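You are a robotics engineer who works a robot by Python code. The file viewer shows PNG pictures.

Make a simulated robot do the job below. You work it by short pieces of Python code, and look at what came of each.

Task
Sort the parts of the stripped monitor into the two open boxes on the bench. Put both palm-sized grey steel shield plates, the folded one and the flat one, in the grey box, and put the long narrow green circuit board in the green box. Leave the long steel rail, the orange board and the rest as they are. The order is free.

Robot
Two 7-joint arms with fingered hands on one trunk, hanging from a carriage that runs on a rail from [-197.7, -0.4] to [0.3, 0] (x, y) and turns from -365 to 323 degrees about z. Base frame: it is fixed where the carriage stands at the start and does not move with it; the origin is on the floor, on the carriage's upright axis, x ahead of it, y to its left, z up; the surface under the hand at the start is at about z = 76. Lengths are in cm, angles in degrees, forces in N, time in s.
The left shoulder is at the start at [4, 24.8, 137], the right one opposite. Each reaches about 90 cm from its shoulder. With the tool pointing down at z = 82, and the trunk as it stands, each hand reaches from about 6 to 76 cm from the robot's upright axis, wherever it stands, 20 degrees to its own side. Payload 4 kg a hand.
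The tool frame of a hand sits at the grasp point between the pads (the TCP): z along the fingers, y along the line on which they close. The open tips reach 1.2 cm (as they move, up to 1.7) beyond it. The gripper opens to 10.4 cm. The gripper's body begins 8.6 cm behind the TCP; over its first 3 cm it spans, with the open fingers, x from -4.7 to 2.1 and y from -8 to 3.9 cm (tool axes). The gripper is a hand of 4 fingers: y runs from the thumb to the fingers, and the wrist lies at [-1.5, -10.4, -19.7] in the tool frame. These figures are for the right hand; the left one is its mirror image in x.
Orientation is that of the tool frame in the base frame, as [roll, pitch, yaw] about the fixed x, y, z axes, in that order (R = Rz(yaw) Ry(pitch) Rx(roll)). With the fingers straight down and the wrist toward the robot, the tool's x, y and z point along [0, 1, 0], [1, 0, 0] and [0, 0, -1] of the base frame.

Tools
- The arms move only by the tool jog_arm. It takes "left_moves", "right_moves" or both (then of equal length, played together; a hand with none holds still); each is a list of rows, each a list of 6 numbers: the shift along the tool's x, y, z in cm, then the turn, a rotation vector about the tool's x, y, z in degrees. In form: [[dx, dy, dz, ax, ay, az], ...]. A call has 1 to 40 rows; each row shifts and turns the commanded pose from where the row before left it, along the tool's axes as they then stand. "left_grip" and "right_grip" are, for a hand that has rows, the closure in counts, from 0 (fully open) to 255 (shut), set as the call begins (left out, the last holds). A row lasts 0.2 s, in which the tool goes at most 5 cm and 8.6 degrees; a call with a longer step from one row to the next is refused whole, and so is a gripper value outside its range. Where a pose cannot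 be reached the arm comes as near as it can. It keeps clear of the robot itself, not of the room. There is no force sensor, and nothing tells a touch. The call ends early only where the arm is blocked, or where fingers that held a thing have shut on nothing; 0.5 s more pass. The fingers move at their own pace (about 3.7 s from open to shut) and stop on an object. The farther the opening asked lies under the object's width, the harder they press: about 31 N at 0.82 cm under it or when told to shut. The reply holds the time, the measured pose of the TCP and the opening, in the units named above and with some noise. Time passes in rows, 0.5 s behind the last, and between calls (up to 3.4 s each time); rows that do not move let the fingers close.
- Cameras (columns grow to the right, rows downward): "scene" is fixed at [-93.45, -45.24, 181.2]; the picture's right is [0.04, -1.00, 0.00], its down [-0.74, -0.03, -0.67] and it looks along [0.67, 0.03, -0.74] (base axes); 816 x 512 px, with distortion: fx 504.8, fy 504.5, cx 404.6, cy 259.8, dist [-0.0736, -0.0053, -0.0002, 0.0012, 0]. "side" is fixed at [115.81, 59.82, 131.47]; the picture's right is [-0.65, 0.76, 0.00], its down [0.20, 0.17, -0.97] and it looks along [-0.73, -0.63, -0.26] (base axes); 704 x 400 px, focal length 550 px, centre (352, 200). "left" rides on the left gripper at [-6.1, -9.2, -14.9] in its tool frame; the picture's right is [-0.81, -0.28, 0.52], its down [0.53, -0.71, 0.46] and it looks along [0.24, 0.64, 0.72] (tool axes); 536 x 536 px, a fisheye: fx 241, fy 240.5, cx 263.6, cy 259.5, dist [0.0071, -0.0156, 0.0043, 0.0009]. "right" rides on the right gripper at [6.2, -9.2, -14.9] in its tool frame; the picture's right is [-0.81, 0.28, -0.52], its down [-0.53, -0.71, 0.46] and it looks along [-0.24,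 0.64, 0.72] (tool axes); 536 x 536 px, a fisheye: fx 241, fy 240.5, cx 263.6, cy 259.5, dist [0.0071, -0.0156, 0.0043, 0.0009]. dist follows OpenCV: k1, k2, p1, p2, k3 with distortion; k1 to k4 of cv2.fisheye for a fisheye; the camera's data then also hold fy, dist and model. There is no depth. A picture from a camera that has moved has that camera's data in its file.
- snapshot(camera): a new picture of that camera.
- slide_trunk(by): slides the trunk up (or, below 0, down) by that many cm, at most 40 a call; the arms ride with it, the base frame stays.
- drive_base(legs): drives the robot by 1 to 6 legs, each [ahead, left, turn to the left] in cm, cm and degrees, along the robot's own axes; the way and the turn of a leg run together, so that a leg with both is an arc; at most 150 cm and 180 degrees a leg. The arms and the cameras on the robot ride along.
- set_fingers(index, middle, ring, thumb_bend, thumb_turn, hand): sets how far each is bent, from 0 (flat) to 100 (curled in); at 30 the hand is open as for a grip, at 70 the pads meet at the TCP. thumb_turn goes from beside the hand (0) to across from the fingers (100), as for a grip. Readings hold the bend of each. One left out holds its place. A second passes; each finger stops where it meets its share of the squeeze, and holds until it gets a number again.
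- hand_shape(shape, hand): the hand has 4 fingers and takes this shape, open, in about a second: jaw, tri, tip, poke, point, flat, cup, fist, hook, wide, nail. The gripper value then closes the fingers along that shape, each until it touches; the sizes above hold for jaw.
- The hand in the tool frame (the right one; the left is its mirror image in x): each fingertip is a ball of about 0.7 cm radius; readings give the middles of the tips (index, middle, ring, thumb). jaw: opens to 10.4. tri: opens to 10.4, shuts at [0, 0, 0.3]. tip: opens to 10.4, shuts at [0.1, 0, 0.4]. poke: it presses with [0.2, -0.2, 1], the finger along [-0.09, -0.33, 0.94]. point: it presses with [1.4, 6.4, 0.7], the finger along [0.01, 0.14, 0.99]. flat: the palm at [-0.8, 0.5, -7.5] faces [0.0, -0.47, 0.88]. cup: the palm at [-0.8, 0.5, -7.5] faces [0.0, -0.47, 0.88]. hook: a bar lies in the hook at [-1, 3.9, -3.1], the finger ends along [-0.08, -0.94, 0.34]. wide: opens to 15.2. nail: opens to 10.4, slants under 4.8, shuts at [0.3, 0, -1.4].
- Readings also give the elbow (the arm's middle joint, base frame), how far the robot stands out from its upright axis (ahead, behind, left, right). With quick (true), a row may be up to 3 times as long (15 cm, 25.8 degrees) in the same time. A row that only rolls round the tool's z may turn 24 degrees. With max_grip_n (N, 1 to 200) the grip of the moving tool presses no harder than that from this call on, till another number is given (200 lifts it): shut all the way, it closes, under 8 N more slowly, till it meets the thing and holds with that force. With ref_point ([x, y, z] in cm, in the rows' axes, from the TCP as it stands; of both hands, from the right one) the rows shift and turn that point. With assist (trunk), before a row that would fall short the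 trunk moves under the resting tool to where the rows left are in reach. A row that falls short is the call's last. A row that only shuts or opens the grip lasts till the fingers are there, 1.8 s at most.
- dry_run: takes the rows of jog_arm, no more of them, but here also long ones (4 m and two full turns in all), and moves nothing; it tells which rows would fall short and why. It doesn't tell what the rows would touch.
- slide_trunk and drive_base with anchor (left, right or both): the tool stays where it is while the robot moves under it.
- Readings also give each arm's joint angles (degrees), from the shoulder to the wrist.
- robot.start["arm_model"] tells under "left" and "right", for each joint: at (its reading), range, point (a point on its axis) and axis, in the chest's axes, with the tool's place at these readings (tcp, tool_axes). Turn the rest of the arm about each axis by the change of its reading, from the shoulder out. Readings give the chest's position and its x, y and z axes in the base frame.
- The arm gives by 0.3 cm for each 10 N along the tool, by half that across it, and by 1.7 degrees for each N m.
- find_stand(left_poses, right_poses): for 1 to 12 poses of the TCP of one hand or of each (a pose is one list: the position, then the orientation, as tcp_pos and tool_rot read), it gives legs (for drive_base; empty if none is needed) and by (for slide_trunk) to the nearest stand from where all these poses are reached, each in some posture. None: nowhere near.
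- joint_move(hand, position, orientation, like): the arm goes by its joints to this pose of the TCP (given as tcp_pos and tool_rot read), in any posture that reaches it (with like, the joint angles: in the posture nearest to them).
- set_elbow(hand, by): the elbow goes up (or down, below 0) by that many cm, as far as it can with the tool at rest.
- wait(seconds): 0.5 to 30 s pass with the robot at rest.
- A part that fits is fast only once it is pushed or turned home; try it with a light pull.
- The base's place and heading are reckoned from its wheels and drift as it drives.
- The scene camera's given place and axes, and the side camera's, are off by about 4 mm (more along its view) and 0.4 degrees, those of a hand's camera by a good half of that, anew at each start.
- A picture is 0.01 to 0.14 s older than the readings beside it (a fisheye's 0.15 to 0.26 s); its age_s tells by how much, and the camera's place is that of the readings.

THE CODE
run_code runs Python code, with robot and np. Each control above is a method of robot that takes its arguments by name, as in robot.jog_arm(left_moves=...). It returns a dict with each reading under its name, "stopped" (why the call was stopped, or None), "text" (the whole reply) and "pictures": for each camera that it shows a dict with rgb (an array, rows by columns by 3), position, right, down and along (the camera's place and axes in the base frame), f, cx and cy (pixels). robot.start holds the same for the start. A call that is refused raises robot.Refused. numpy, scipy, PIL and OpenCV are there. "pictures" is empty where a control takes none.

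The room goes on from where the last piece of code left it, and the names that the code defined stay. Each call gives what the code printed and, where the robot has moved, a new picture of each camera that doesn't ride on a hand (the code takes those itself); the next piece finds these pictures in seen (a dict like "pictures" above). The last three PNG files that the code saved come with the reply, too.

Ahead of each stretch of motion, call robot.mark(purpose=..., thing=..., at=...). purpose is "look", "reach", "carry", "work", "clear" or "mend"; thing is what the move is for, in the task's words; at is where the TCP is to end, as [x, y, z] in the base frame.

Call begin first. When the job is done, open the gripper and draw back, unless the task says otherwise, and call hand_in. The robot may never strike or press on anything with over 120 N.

Request:
begin()

```text
The code runs in /workdir/runs/start0.
clock: 0.0
left_tcp_pos: [63.41, -4.54, 126.23]
left_tool_rot: [179.9, 0.1, 90.0]
left_gripper_width: 10.38
left_shape: jaw
left_bend: [30.0, 30.0, 30.0, 30.0, 97.0]
left_fingertips: [[-0.56, 5.76, 0.35], [1.14, 5.92, 0.38], [2.82, 6.05, 0.05], [-0.07, -5.94, 0.23]]
left_joint angles: [94.2, 9.9, -81.5, 75.8, 58.1, -84.3, 65.2]
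left_elbow: [36.58, 27.35, 139.7]
right_tcp_pos: [41.27, -48.69, 112.43]
right_tool_rot: [180.0, 0.1, 90.0]
right_gripper_width: 10.37
right_shape: jaw
right_bend: [30.0, 30.0, 30.0, 30.0, 97.0]
right_fingertips: [[0.64, 5.77, 0.32], [-1.14, 5.98, 0.37], [-2.76, 5.93, -0.06], [-0.04, -5.9, 0.25]]
right_joint angles: [26.1, 117.3, -49.7, 124.4, 79.9, -25.2, 30.1]
right_elbow: [0.17, -54.6, 149.58]
trunk travel left (down, up): [-65.2, 11.1]
robot x, y, heading: [-0.08, 0.18, 0.3]
stands out: [71.1, 9.4, 34.5, 61.7]
chest position: [-0.01, 0.13, 137.0]
chest axes: [[1.0, 0.0, 0.0], [0.0, 1.0, 0.0], [0.0, 0.0, 1.0]]
at 0 s; pictures: scene, side
```

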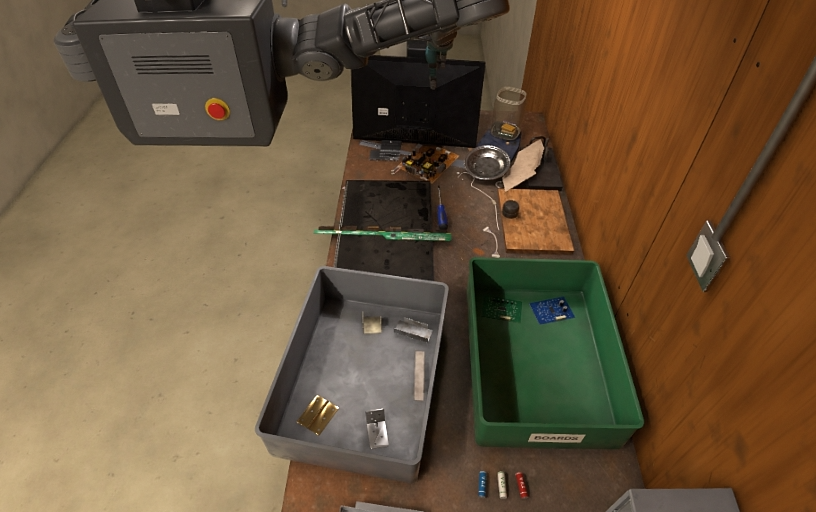

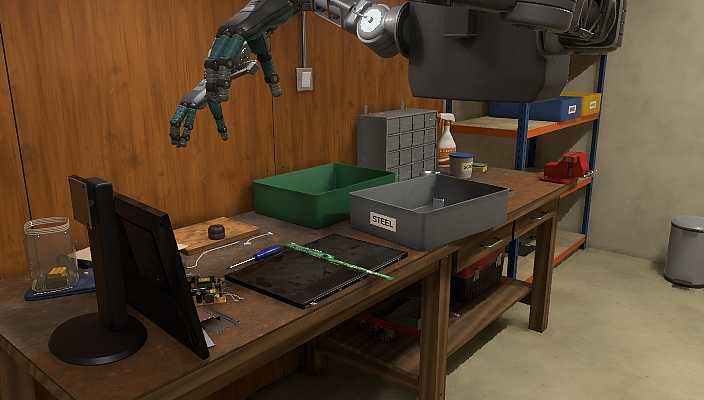

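```python
from PIL import Image
import cv2, json
print(robot.start.keys())
print(robot.start['arm_model'])
S=robot.start['pictures']
for k,v in S.items():
    print(k,{a:b for a,b in v.items() if a!='rgb'})
def crop(p,box,s,name):
    im=Image.fromarray(np.asarray(p['rgb']).astype(np.uint8)).crop(box)
    im=im.resize((int(im.width*s),int(im.height*s)),Image.LANCZOS); im.save(name)
crop(S['scene'],(300,110,560,290),5,'a.png')
crop(S['side'],(150,200,430,380),5,'b.png')
r=robot.snapshot(camera='left'); L0=r['pictures']['left']
r=robot.snapshot(camera='right'); R0=r['pictures']['right']
print({a:b for a,b in L0.items() if a!='rgb'})
Image.fromarray(np.hstack([L0['rgb'],R0['rgb']])).resize((1072*3//2,536*3//2),Image.LANCZOS).save('c.png')
print(r['text'])
```

```text
dict_keys(['stopped', 'text', 'clock', 'left_tcp_pos', 'left_tool_rot', 'left_gripper_width', 'left_shape', 'left_bend', 'left_fingertips', 'left_joint angles', 'left_elbow', 'right_tcp_pos', 'right_tool_rot', 'right_gripper_width', 'right_shape', 'right_bend', 'right_fingertips', 'right_joint angles', 'right_elbow', 'trunk travel left (down, up)', 'robot x, y, heading', 'stands out', 'chest position', 'chest axes', 'pictures', 'arm_model'])
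{'left': {'at': [94.2, 9.85, -81.55, 75.77, 58.14, -84.27, 65.19], 'range': [[-66.0, 170.0], [-23.0, 147.0], [-147.0, 147.0], [2.0, 144.0], [-164.0, 164.0], [-115.0, 115.0], [-172.0, 172.0]], 'point': [[4.0, 17.65, 0.0], [4.0, 24.83, 0.0], [13.56, 26.49, 0.7], [36.37, 27.38, 2.83], [43.62, 18.47, 4.86], [53.05, -3.1, 8.97], [56.36, -3.1, 4.57]], 'axis': [[0.0, -1.0, 0.0], [-0.0732, 0.0, 0.9973], [-0.9826, -0.1711, -0.0721], [0.0975, -0.1448, -0.9846], [-0.3947, 0.9026, -0.1719], [-0.7245, -0.4207, -0.546], [-0.6017, -0.0004, 0.7988]], 'slides': [False, False, False, False, False, False, False], 'tcp': [63.5, -4.6, -10.76], 'tool_axes': [[-0.0012, 1.0, -0.0004], [1.0, 0.0012, -0.0002], [-0.0002, -0.0004, -1.0]]}, 'right': {'at': [26.06, 117.28, -49.73, 124.41, 79.95, -25.2, 30.12], 'range': [[-66.0, 170.0], [-23.0, 147.0], [-147.0, 147.0], [2.0, 144.0], [-164.0, 164.0], [-115.0, 115.0], [-172.0, 172.0]], 'point': [[4.0, -17.65, 0.0], [4.0, -24.83, 0.0], [2.04, -33.48, 4.01], [0.17, -54.74, 12.36], [10.62, -55.2, 7.2], [30.66, -50.09, -4.77], [33.97, -50.09, -9.16]], 'axis': [[0.0, -1.0, 0.0], [-0.8983, 0.0, -0.4393], [-0.2013, -0.8888, 0.4117], [0.4331, 0.2962, 0.8513], [0.8386, 0.2138, -0.501], [0.4009, -0.8649, 0.302], [0.6018, 0.0001, -0.7986]], 'slides': [False, False, False, False, False, False, False], 'tcp': [41.11, -48.59, -24.5], 'tool_axes': [[-0.0001, 1.0, 0.0], [1.0, 0.0001, 0.0], [0.0, 0.0, -1.0]]}}
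scene {'position': array([-93.45, -45.24, 181.2 ]), 'right': array([ 0.0435, -0.9991,  0.    ]), 'down': array([-0.7394, -0.0322, -0.6725]), 'along': array([ 0.6719,  0.0292, -0.7401]), 'f': 504.8, 'cx': 404.6, 'cy': 259.8, 'fy': 504.5, 'dist': array([-0.0736, -0.0053, -0.0002,  0.0012,  0.    ]), 'model': 'radial', 'age_s': 0.078}
right {'position': array([ 31.84, -42.43, 127.39]), 'right': array([ 0.275, -0.81 ,  0.518]), 'down': array([-0.7113, -0.5339, -0.4571]), 'along': array([ 0.6468, -0.2427, -0.723 ]), 'f': 241.0, 'cx': 263.6, 'cy': 259.5, 'fy': 240.5, 'dist': array([ 0.0071, -0.0156,  0.0043,  0.0009]), 'model': 'fisheye', 'age_s': 0.198}
left {'position': array([ 54.31, -10.83, 141.03]), 'right': array([-0.2738, -0.8104, -0.5181]), 'down': array([-0.7136,  0.5322, -0.4555]), 'along': array([ 0.6448,  0.245 , -0.724 ]), 'f': 241.0, 'cx': 263.6, 'cy': 259.5, 'fy': 240.5, 'dist': array([ 0.0071, -0.0156,  0.0043,  0.0009]), 'model': 'fisheye', 'age_s': 0.194}
side {'position': array([115.81,  59.82, 131.47]), 'right': array([-0.6496,  0.7603,  0.    ]), 'down': array([ 0.1967,  0.168 , -0.966 ]), 'along': array([-0.7344, -0.6275, -0.2587]), 'f': 549.5, 'cx': 352.0, 'cy': 200.0, 'age_s': 0.08}
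{'position': array([ 54.31, -10.83, 141.03]), 'right': array([-0.2738, -0.8104, -0.5181]), 'down': array([-0.7136,  0.5322, -0.4555]), 'along': array([ 0.6448,  0.245 , -0.724 ]), 'f': 241.0, 'cx': 263.6, 'cy': 259.5, 'fy': 240.5, 'dist': array([ 0.0071, -0.0156,  0.0043,  0.0009]), 'model': 'fisheye', 'age_s': 0.194}
taken
at 0 s; pictures: a.png, b.png, c.png
```

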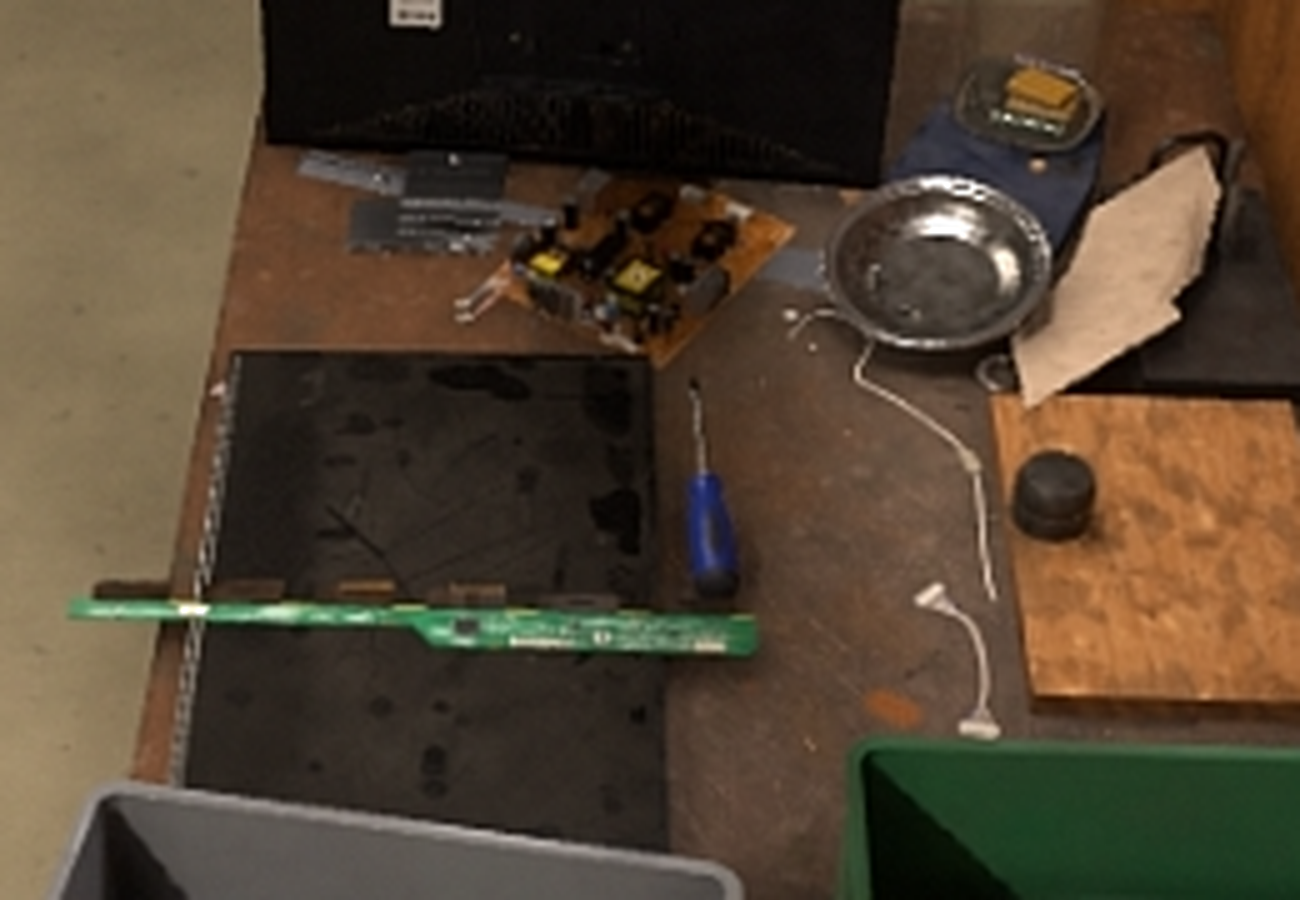

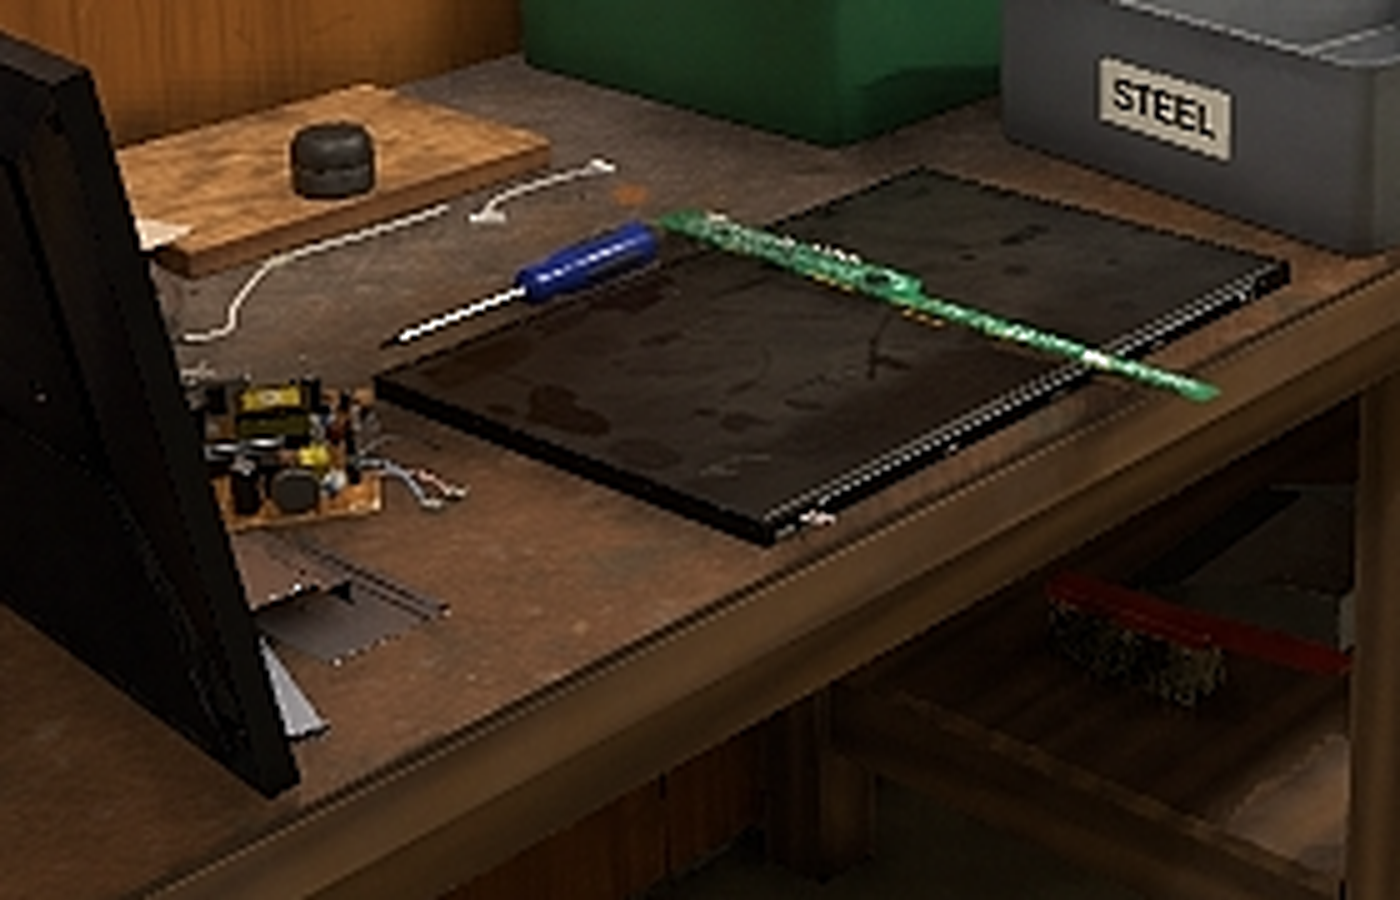

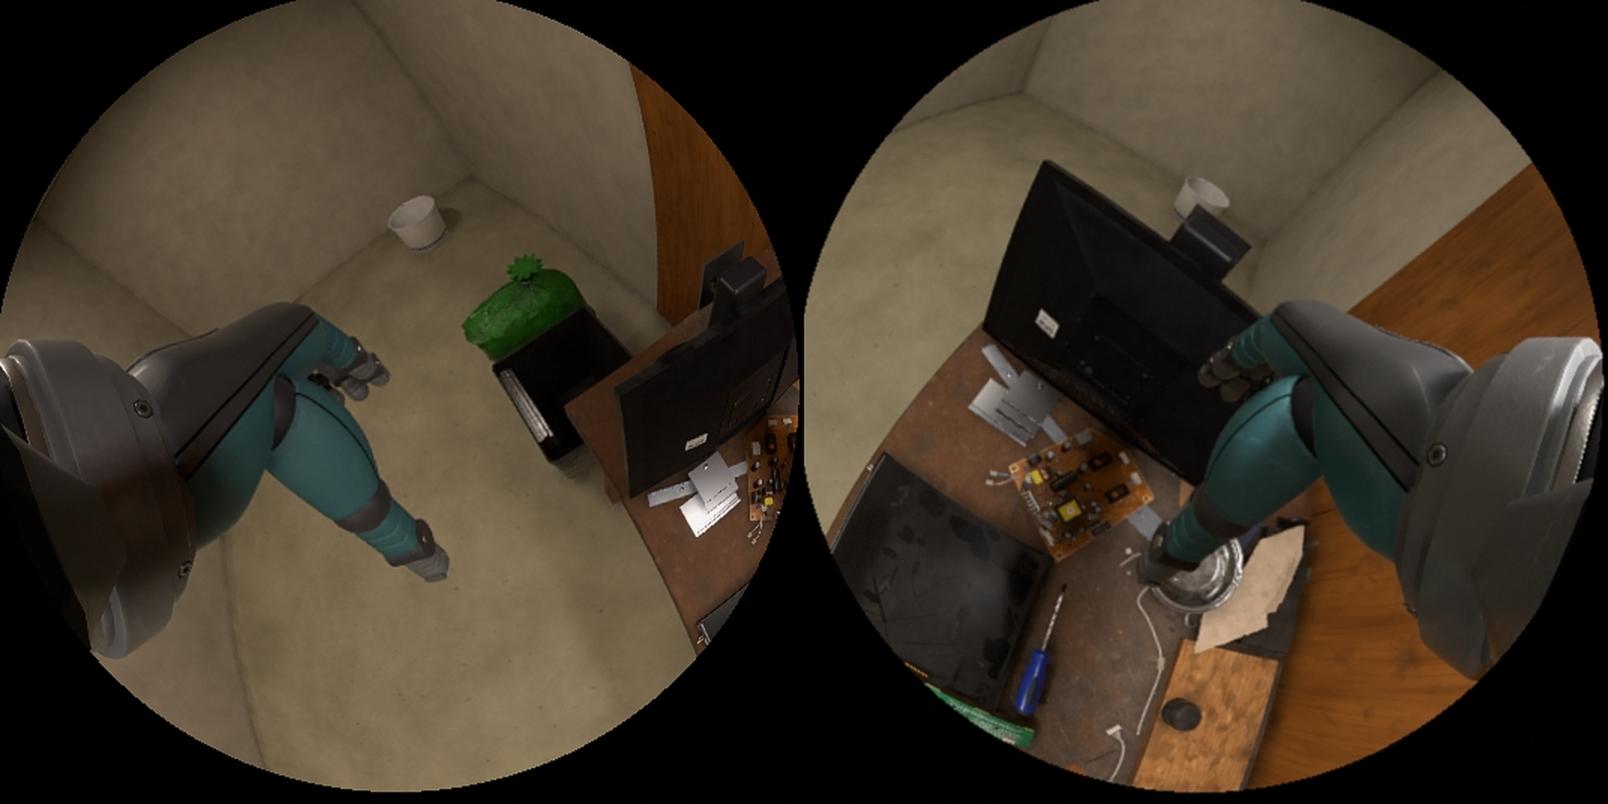

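```python
def snap(c,n=1):
    ps=[robot.snapshot(camera=c)['pictures'][c] for i in range(n)]
    p=dict(ps[0]); p['rgb']=np.mean([np.asarray(q['rgb'],float) for q in ps],0)
    for k in ['position','right','down','along']: p[k]=np.mean([q[k] for q in ps],0)
    return p
L0=snap('left',6);R0=snap('right',6);SC0=snap('scene',6);SD0=snap('side',6)
def cropi(p,box,s,gam=1.0,grid=True):
    a=np.asarray(p['rgb'],float); a=255*(a/255)**gam
    im=Image.fromarray(np.clip(a,0,255).astype(np.uint8)).crop(box)
    im=im.resize((int(im.width*s),int(im.height*s)),Image.BICUBIC)
    a=np.array(im)
    if grid:
        st=10 if s>=5 else 20 if s>=3 else 50
        for x in range((box[0]//st+1)*st,box[2],st):
            X=int((x+.5-box[0])*s); cv2.line(a,(X,0),(X,8),(0,255,255),1); cv2.putText(a,str(x),(X-14,22),0,0.45,(0,255,255),1)
        for y in range((box[1]//st+1)*st,box[3],st):
            Y=int((y+.5-box[1])*s); cv2.line(a,(0,Y),(8,Y),(0,255,255),1); cv2.putText(a,str(y),(10,Y+5),0,0.45,(0,255,255),1)
    return a
def sv(a,n): Image.fromarray(a).save(n)
sv(cropi(R0,(95,215,195,315),10,0.8),'a.png')
sv(cropi(L0,(420,280,520,380),10,0.8),'b.png')
sv(np.vstack([cropi(SC0,(350,130,430,170),14,0.7),cropi(SD0,(180,295,260,355),14,0.7)]),'c.png')
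```

```text
at 0 s; pictures: a.png, b.png, c.png
```

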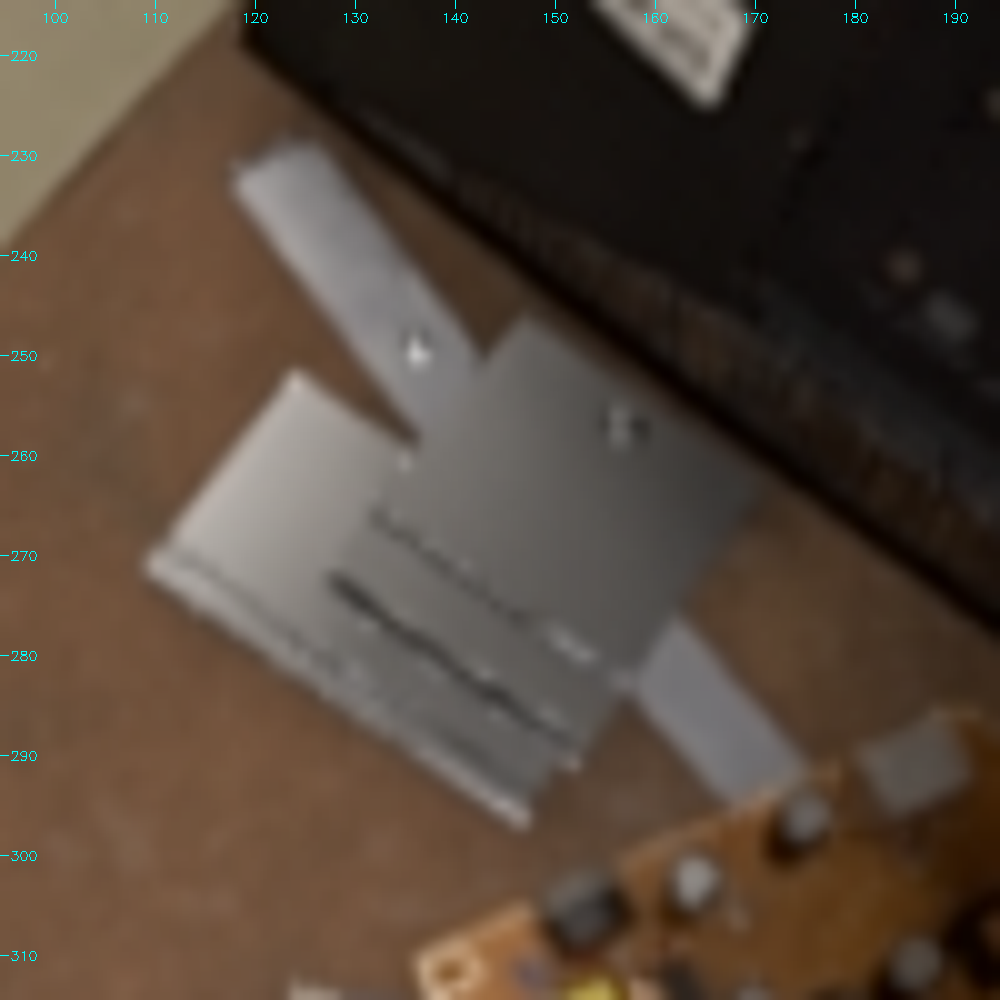

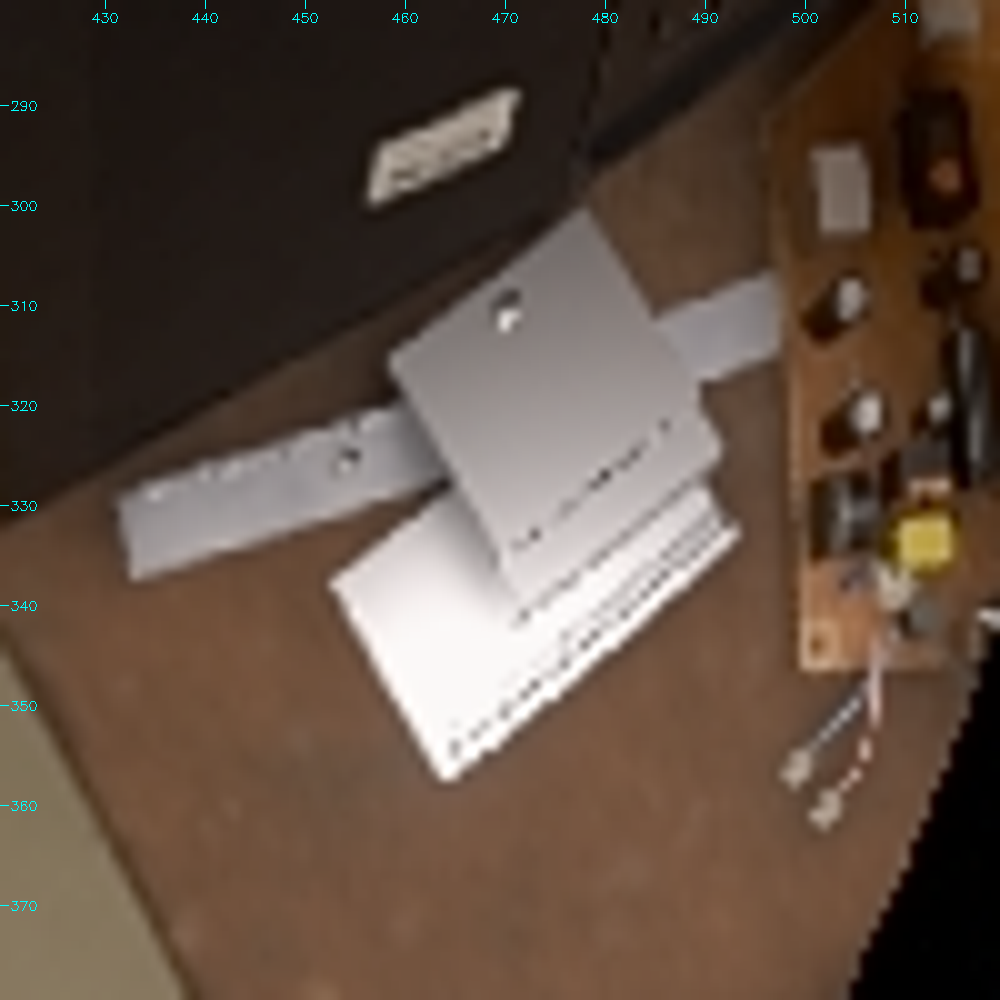

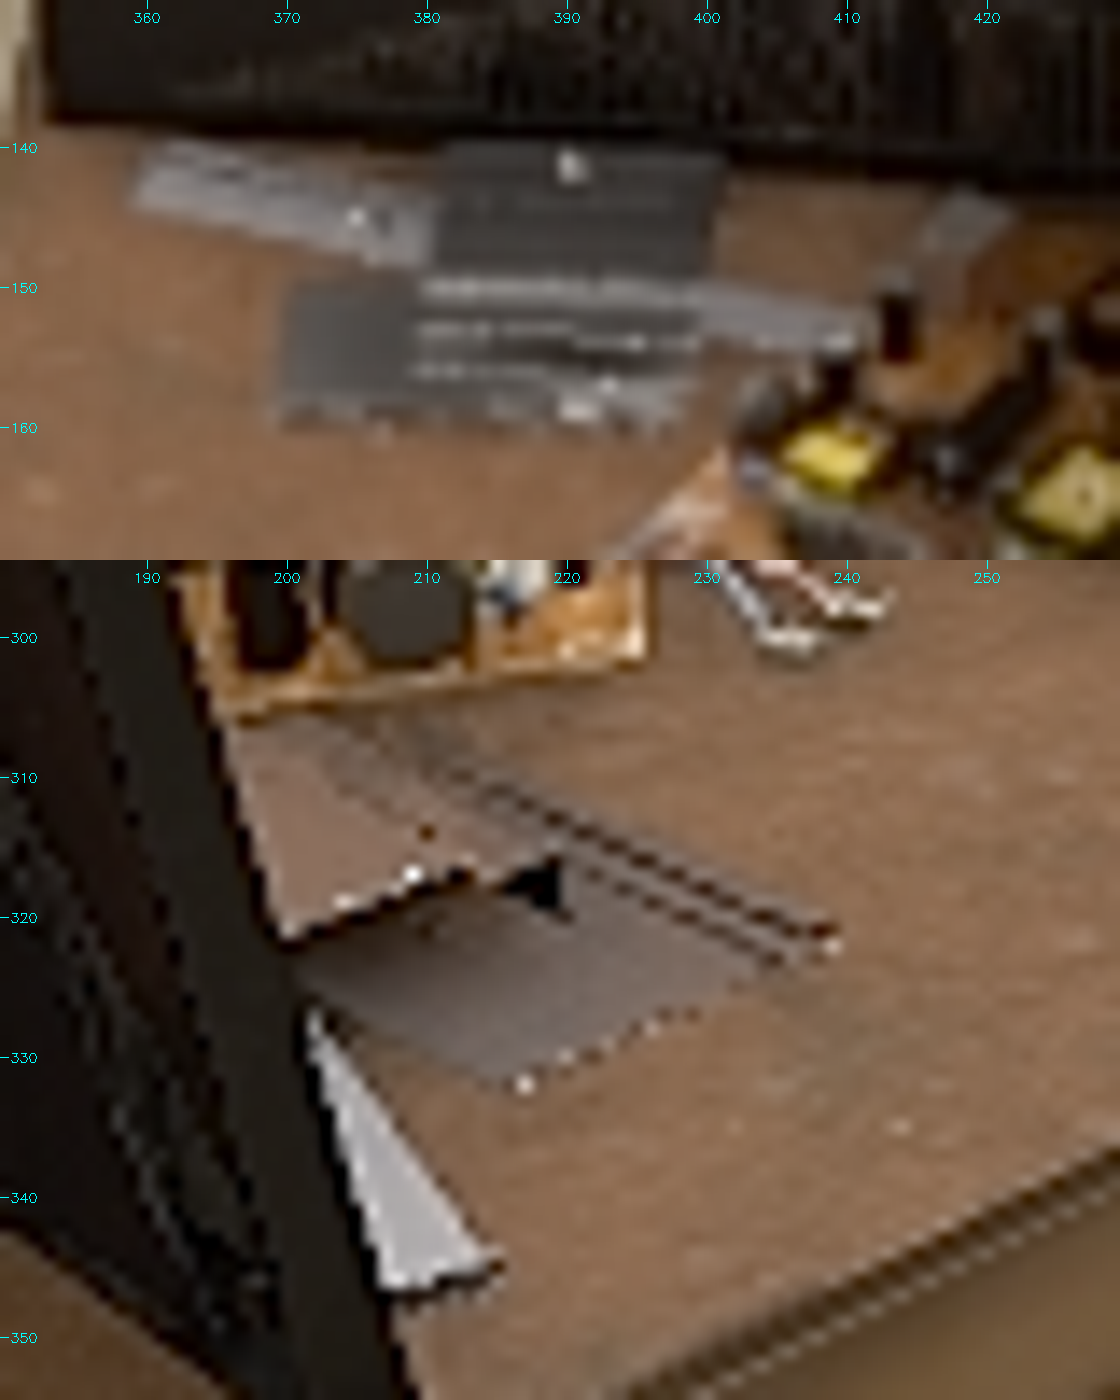

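```python
def Kof(p): return np.array([[p['f'],0,p['cx']],[0,p.get('fy',p['f']),p['cy']],[0,0,1.]])
def Rof(p): return np.array([p['right'],p['down'],p['along']]).T
def ray(p,uv):
    uv=np.array(uv,float).reshape(1,1,2);K=Kof(p)
    if p.get('model')=='fisheye':
        x=(uv[0,0,0]-K[0,2])/K[0,0];y=(uv[0,0,1]-K[1,2])/K[1,1];rd=np.hypot(x,y);t=rd;k=p['dist']
        for i in range(30): t=rd/(1+k[0]*t**2+k[1]*t**4+k[2]*t**6+k[3]*t**8)
        d=np.array([x/rd*np.sin(t),y/rd*np.sin(t),np.cos(t)])
    else:
        n=cv2.undistortPoints(uv,K,np.array(p.get('dist',np.zeros(5)),float))[0,0];d=np.array([n[0],n[1],1])
    d=Rof(p)@d;return np.array(p['position'],float),d/np.linalg.norm(d)
def proj(p,X):
    X=np.atleast_2d(np.array(X,float));c=(X-p['position'])@np.linalg.inv(Rof(p)).T;K=Kof(p)
    if p.get('model')=='fisheye':
        r=np.hypot(c[:,0],c[:,1]);t=np.arctan2(r,c[:,2]);k=p['dist'];td=t*(1+k[0]*t**2+k[1]*t**4+k[2]*t**6+k[3]*t**8)
        return np.c_[K[0,0]*td*c[:,0]/r+K[0,2],K[1,1]*td*c[:,1]/r+K[1,2]]
    return cv2.projectPoints(c,np.zeros(3),np.zeros(3),K,np.array(p.get('dist',np.zeros(5)),float))[0][:,0]
def onz(p,uv,z):
    o,d=ray(p,uv);return o+d*(z-o[2])/d[2]
def tri(obs):
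    A=np.zeros((3,3));b=np.zeros(3)
    for p,uv in obs:
        o,d=ray(p,uv);M=np.eye(3)-np.outer(d,d);A+=M;b+=M@o
    X=np.linalg.solve(A,b)
    return X.round(2),[(proj(p,X)[0]-uv).round(1).tolist() for p,uv in obs]
np.set_printoptions(precision=2,suppress=True)
pts={
'flat near-left':[(R0,(109,271)),(L0,(464,358)),(SC0,(369,160)),(SD0,(240,322))],
'flat far-left':[(R0,(124,251.5)),(L0,(452.3,338)),(SC0,(370,149.5)),(SD0,(216,332.7))],
'flat near-right':[(R0,(147,297.5)),(L0,(493.7,333)),(SC0,(398,160.5))],
'fold far-left':[(R0,(147,246)),(L0,(458.3,315.3)),(SC0,(381,139.8))],
'fold far-right':[(R0,(171,262.5)),(L0,(478,300)),(SC0,(401.3,140.5))],
'fold near-left':[(R0,(127.5,272)),(L0,(471.5,341)),(SD0,(219.5,315.7))],
'fold near-right':[(R0,(152.5,289)),(L0,(492,325))],
'rail end near':[(R0,(117.7,232.5)),(L0,(433,337.5)),(SC0,(358.7,144)),(SD0,(215,344.7))],
'cover corner':[(R0,(118.5,219)),(L0,(420,332)),(SC0,(353,138.3))],
'orange corner':[(R0,(136,310)),(L0,(499.5,346.5)),(SC0,(401,161.5)),(SD0,(225.6,301.3))],
}
for k,o in pts.items(): print(k,*tri(o),'| hands',tri(o[:2])[0])
sv(cropi(SC0,(305,210,465,255),9,0.8),'a.png')
sv(cropi(SD0,(270,230,410,290),9,0.8),'b.png')
sv(cropi(SC0,(240,240,660,500),3.5,0.8),'c.png')
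```

```text
flat near-left [ 49.97 -27.29  75.47] [[-0.4, 1.0], [-0.9, 0.9], [2.0, -2.2], [2.3, 1.9]] | hands [ 50.03 -27.42  76.08]
flat far-left [ 56.2  -27.17  75.5 ] [[-0.5, 0.5], [-0.7, 1.1], [2.2, -2.2], [2.5, 2.3]] | hands [ 56.27 -27.33  75.85]
flat near-right [ 50.03 -37.59  75.06] [[-1.4, 0.0], [-1.7, 1.9], [2.6, -1.1]] | hands [ 50.07 -37.97  75.69]
fold far-left [ 60.12 -30.96  76.65] [[-1.3, 0.6], [-2.1, 2.0], [2.5, -1.3]] | hands [ 60.04 -31.38  77.56]
fold far-right [ 59.91 -38.13  76.75] [[-1.1, 0.8], [-1.7, 1.8], [2.1, -1.4]] | hands [ 59.83 -38.38  77.65]
fold near-left [ 52.4  -31.29  76.88] [[1.1, -1.0], [0.6, -0.1], [1.6, 0.6]] | hands [ 52.36 -31.19  76.39]
fold near-right [ 52.07 -38.14  76.94] [[0.7, -0.2], [-0.1, 0.7]] | hands [ 52.07 -38.14  76.94]
rail end near [ 59.37 -22.82  75.65] [[-0.2, 0.4], [-0.5, 1.0], [2.3, -2.4], [3.6, 2.9]] | hands [ 59.41 -22.95  75.96]
cover corner [ 62.76 -20.2   75.11] [[-0.6, 0.9], [-2.1, 1.7], [2.0, -1.0]] | hands [ 62.58 -20.67  76.15]
orange corner [ 46.33 -37.55  76.45] [[1.5, -1.0], [0.6, -0.9], [-1.1, 1.1], [0.8, -0.7]] | hands [ 46.14 -37.38  76.02]
at 0 s; pictures: a.png, b.png, c.png
```

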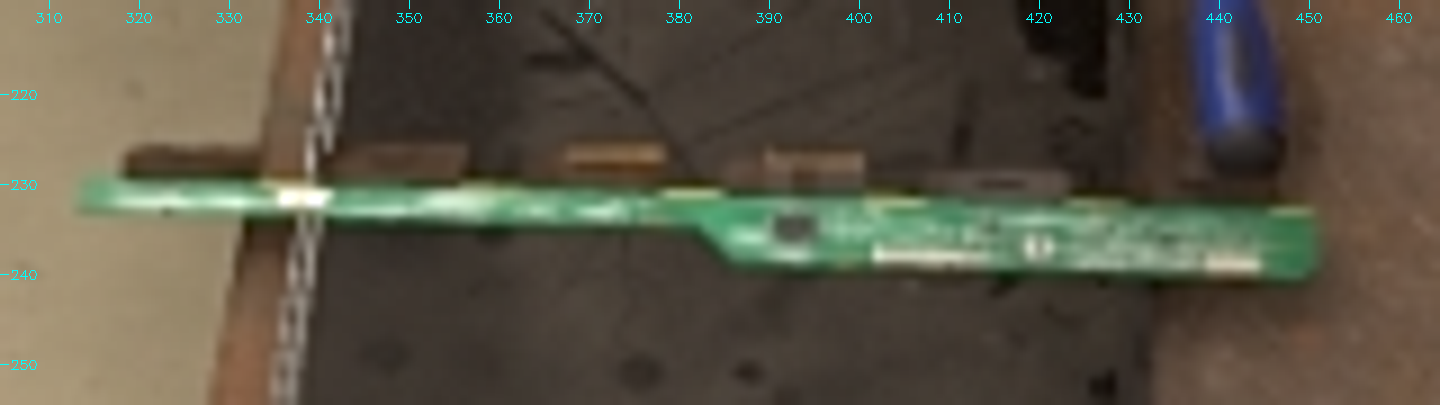

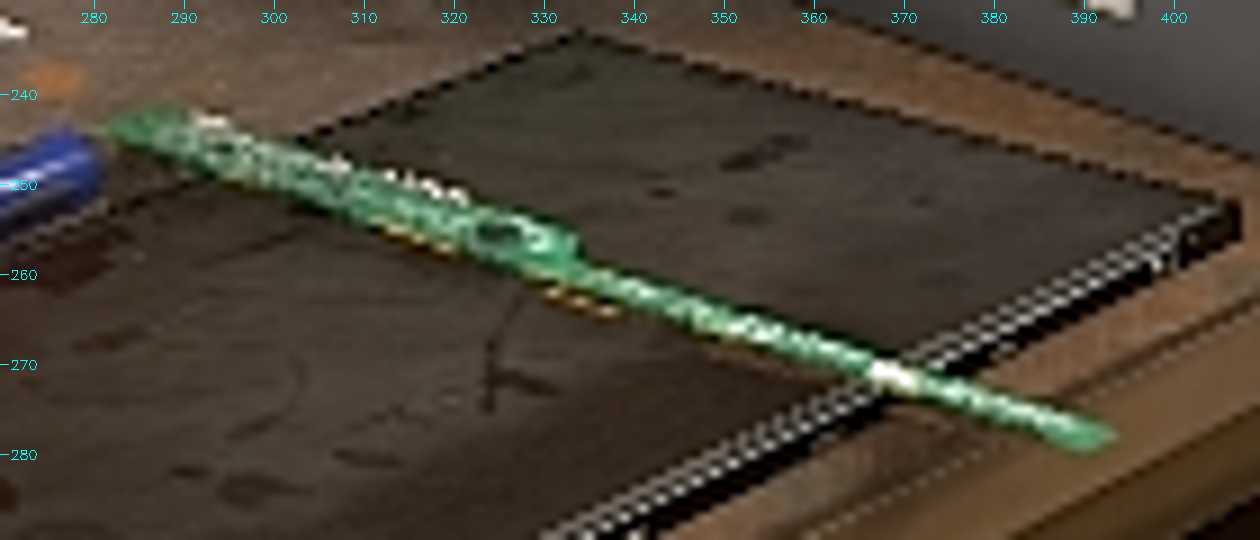

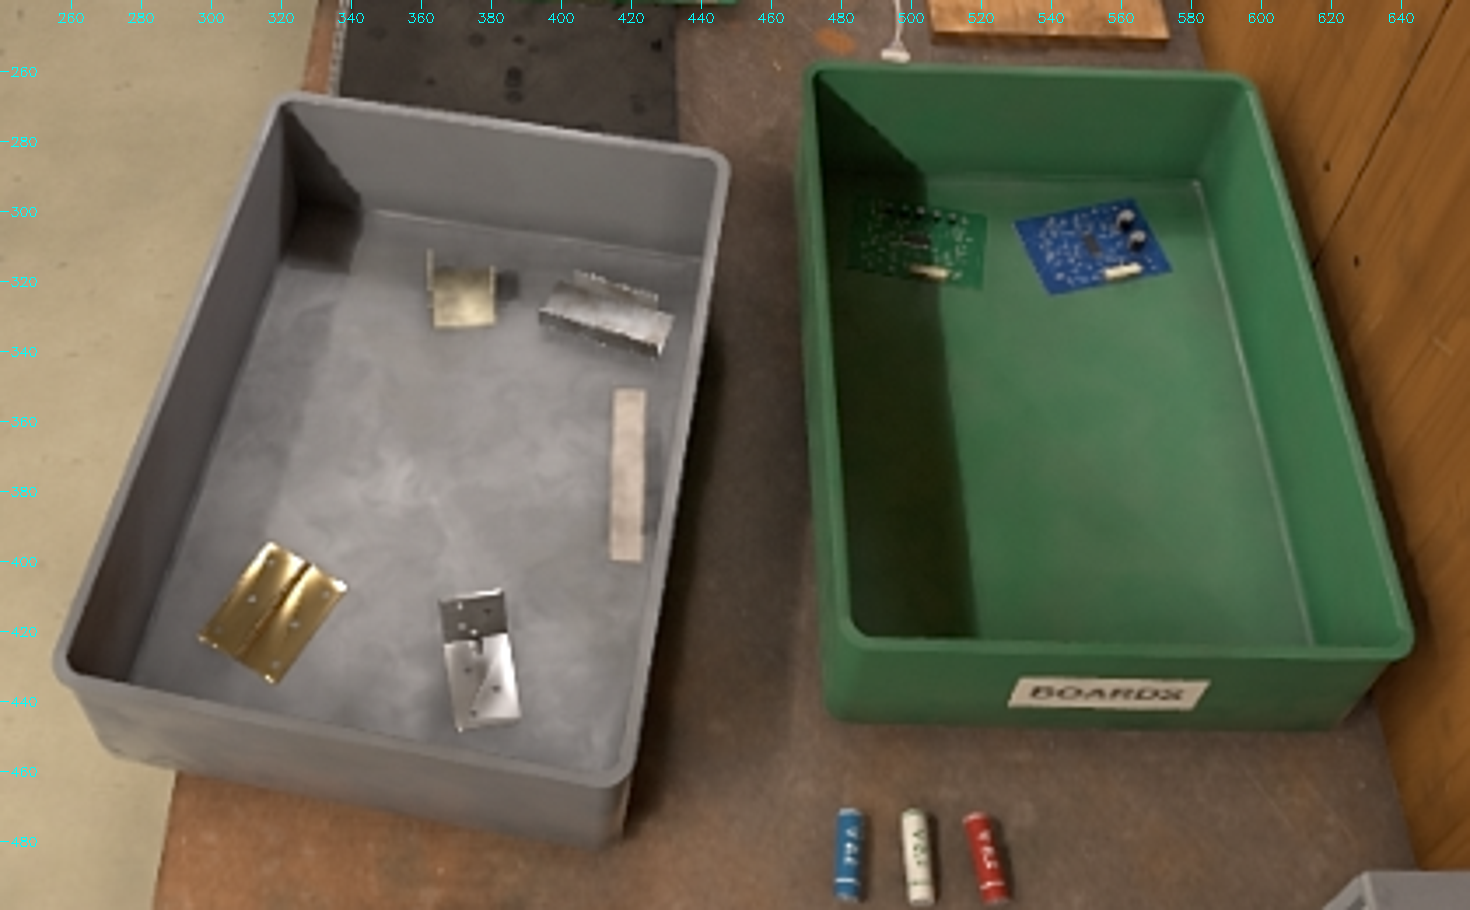

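```python
pts2={
'board thin far':[(SC0,(313.3,229)),(SD0,(389,280))],
'board thin near':[(SC0,(313,233)),(SD0,(394,277.7))],
'board wide far':[(SC0,(451,232.7)),(SD0,(281,244))],
'board wide near':[(SC0,(451,240.3)),(SD0,(288.5,241))],
'chip':[(SC0,(392.8,234.7)),(SD0,(325,255.3))],
'panel far-left':[(SC0,(346.5,180)),(SD0,(303.5,304.5))],
'panel far-right':[(SC0,(430.5,180.5)),(SD0,(224.7,275.5))],
'grey far-left':[(SC0,(319,266)),(SD0,(424,213))],
'grey far-right':[(SC0,(449,283)),(SD0,(349,193))],
'grey near-left':[(SC0,(254,432)),(SD0,(510,189))],
'grey near-right':[(SC0,(420,465)),(SD0,(434,173))],
'green far-left':[(SC0,(469,257)),(SD0,(317,195))],
'green far-right':[(SC0,(598,261)),(SD0,(251,181))],
'green near-left':[(SC0,(480,424)),(SD0,(396,173))],
'green near-right':[(SC0,(645,428)),(SD0,(333,163))],
'cover top-left':[(R0,(163,106)),(L0,(410,257)),(SC0,(351,56)),(SD0,(165,214))],
}
for k,o in pts2.items(): print(k,*tri(o))
print(onz(SC0,(476,147),76))
sv(cropi(R0,(0,280,220,520),5,0.8),'a.png')
sv(cropi(SD0,(30,150,530,390),3,0.8),'b.png')
sv(cropi(SC0,(330,20,580,200),5,0.7),'c.png')
```

```text
board thin far [ 13.26 -14.36  76.85] [[3.3, -1.8], [4.3, 1.3]]
board thin near [ 11.38 -14.43  76.9 ] [[2.7, -1.5], [3.5, 1.0]]
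board wide far [ 13.14 -54.69  76.94] [[1.4, -1.4], [1.7, 1.1]]
board wide near [ 10.02 -54.7   77.  ] [[1.7, -1.6], [1.9, 1.2]]
chip [ 11.7  -37.9   77.03] [[2.4, -1.9], [2.9, 1.5]]
panel far-left [ 36.74 -21.07  76.71] [[1.9, -1.5], [3.2, 1.6]]
panel far-right [ 37.89 -48.5   76.51] [[1.4, -1.6], [2.2, 1.6]]
grey far-left [-11.05 -20.94  87.62] [[2.5, -1.3], [2.4, 0.6]]
grey far-right [-15.06 -52.85  87.39] [[1.2, -1.0], [1.0, 0.5]]
grey near-left [-54.48 -15.14  87.61] [[4.4, -1.4], [2.7, -0.1]]
grey near-right [-58.93 -47.49  87.51] [[4.9, -2.9], [2.7, 0.6]]
green far-left [ -6.02 -58.23  87.42] [[1.8, -1.7], [1.7, 1.1]]
green far-right [ -5.87 -90.96  87.15] [[1.1, -1.4], [0.9, 0.8]]
green near-left [-50.24 -58.96  87.21] [[4.0, -2.9], [2.4, 0.9]]
green near-right [-50.15 -91.59  86.85] [[2.7, -2.4], [1.4, 0.9]]
cover top-left [ 69.16 -21.   104.94] [[-1.9, 2.0], [-1.0, 5.2], [2.4, -4.7], [0.7, 3.2]]
[ 57.32 -64.08  76.  ]
at 0 s; pictures: a.png, b.png, c.png
```

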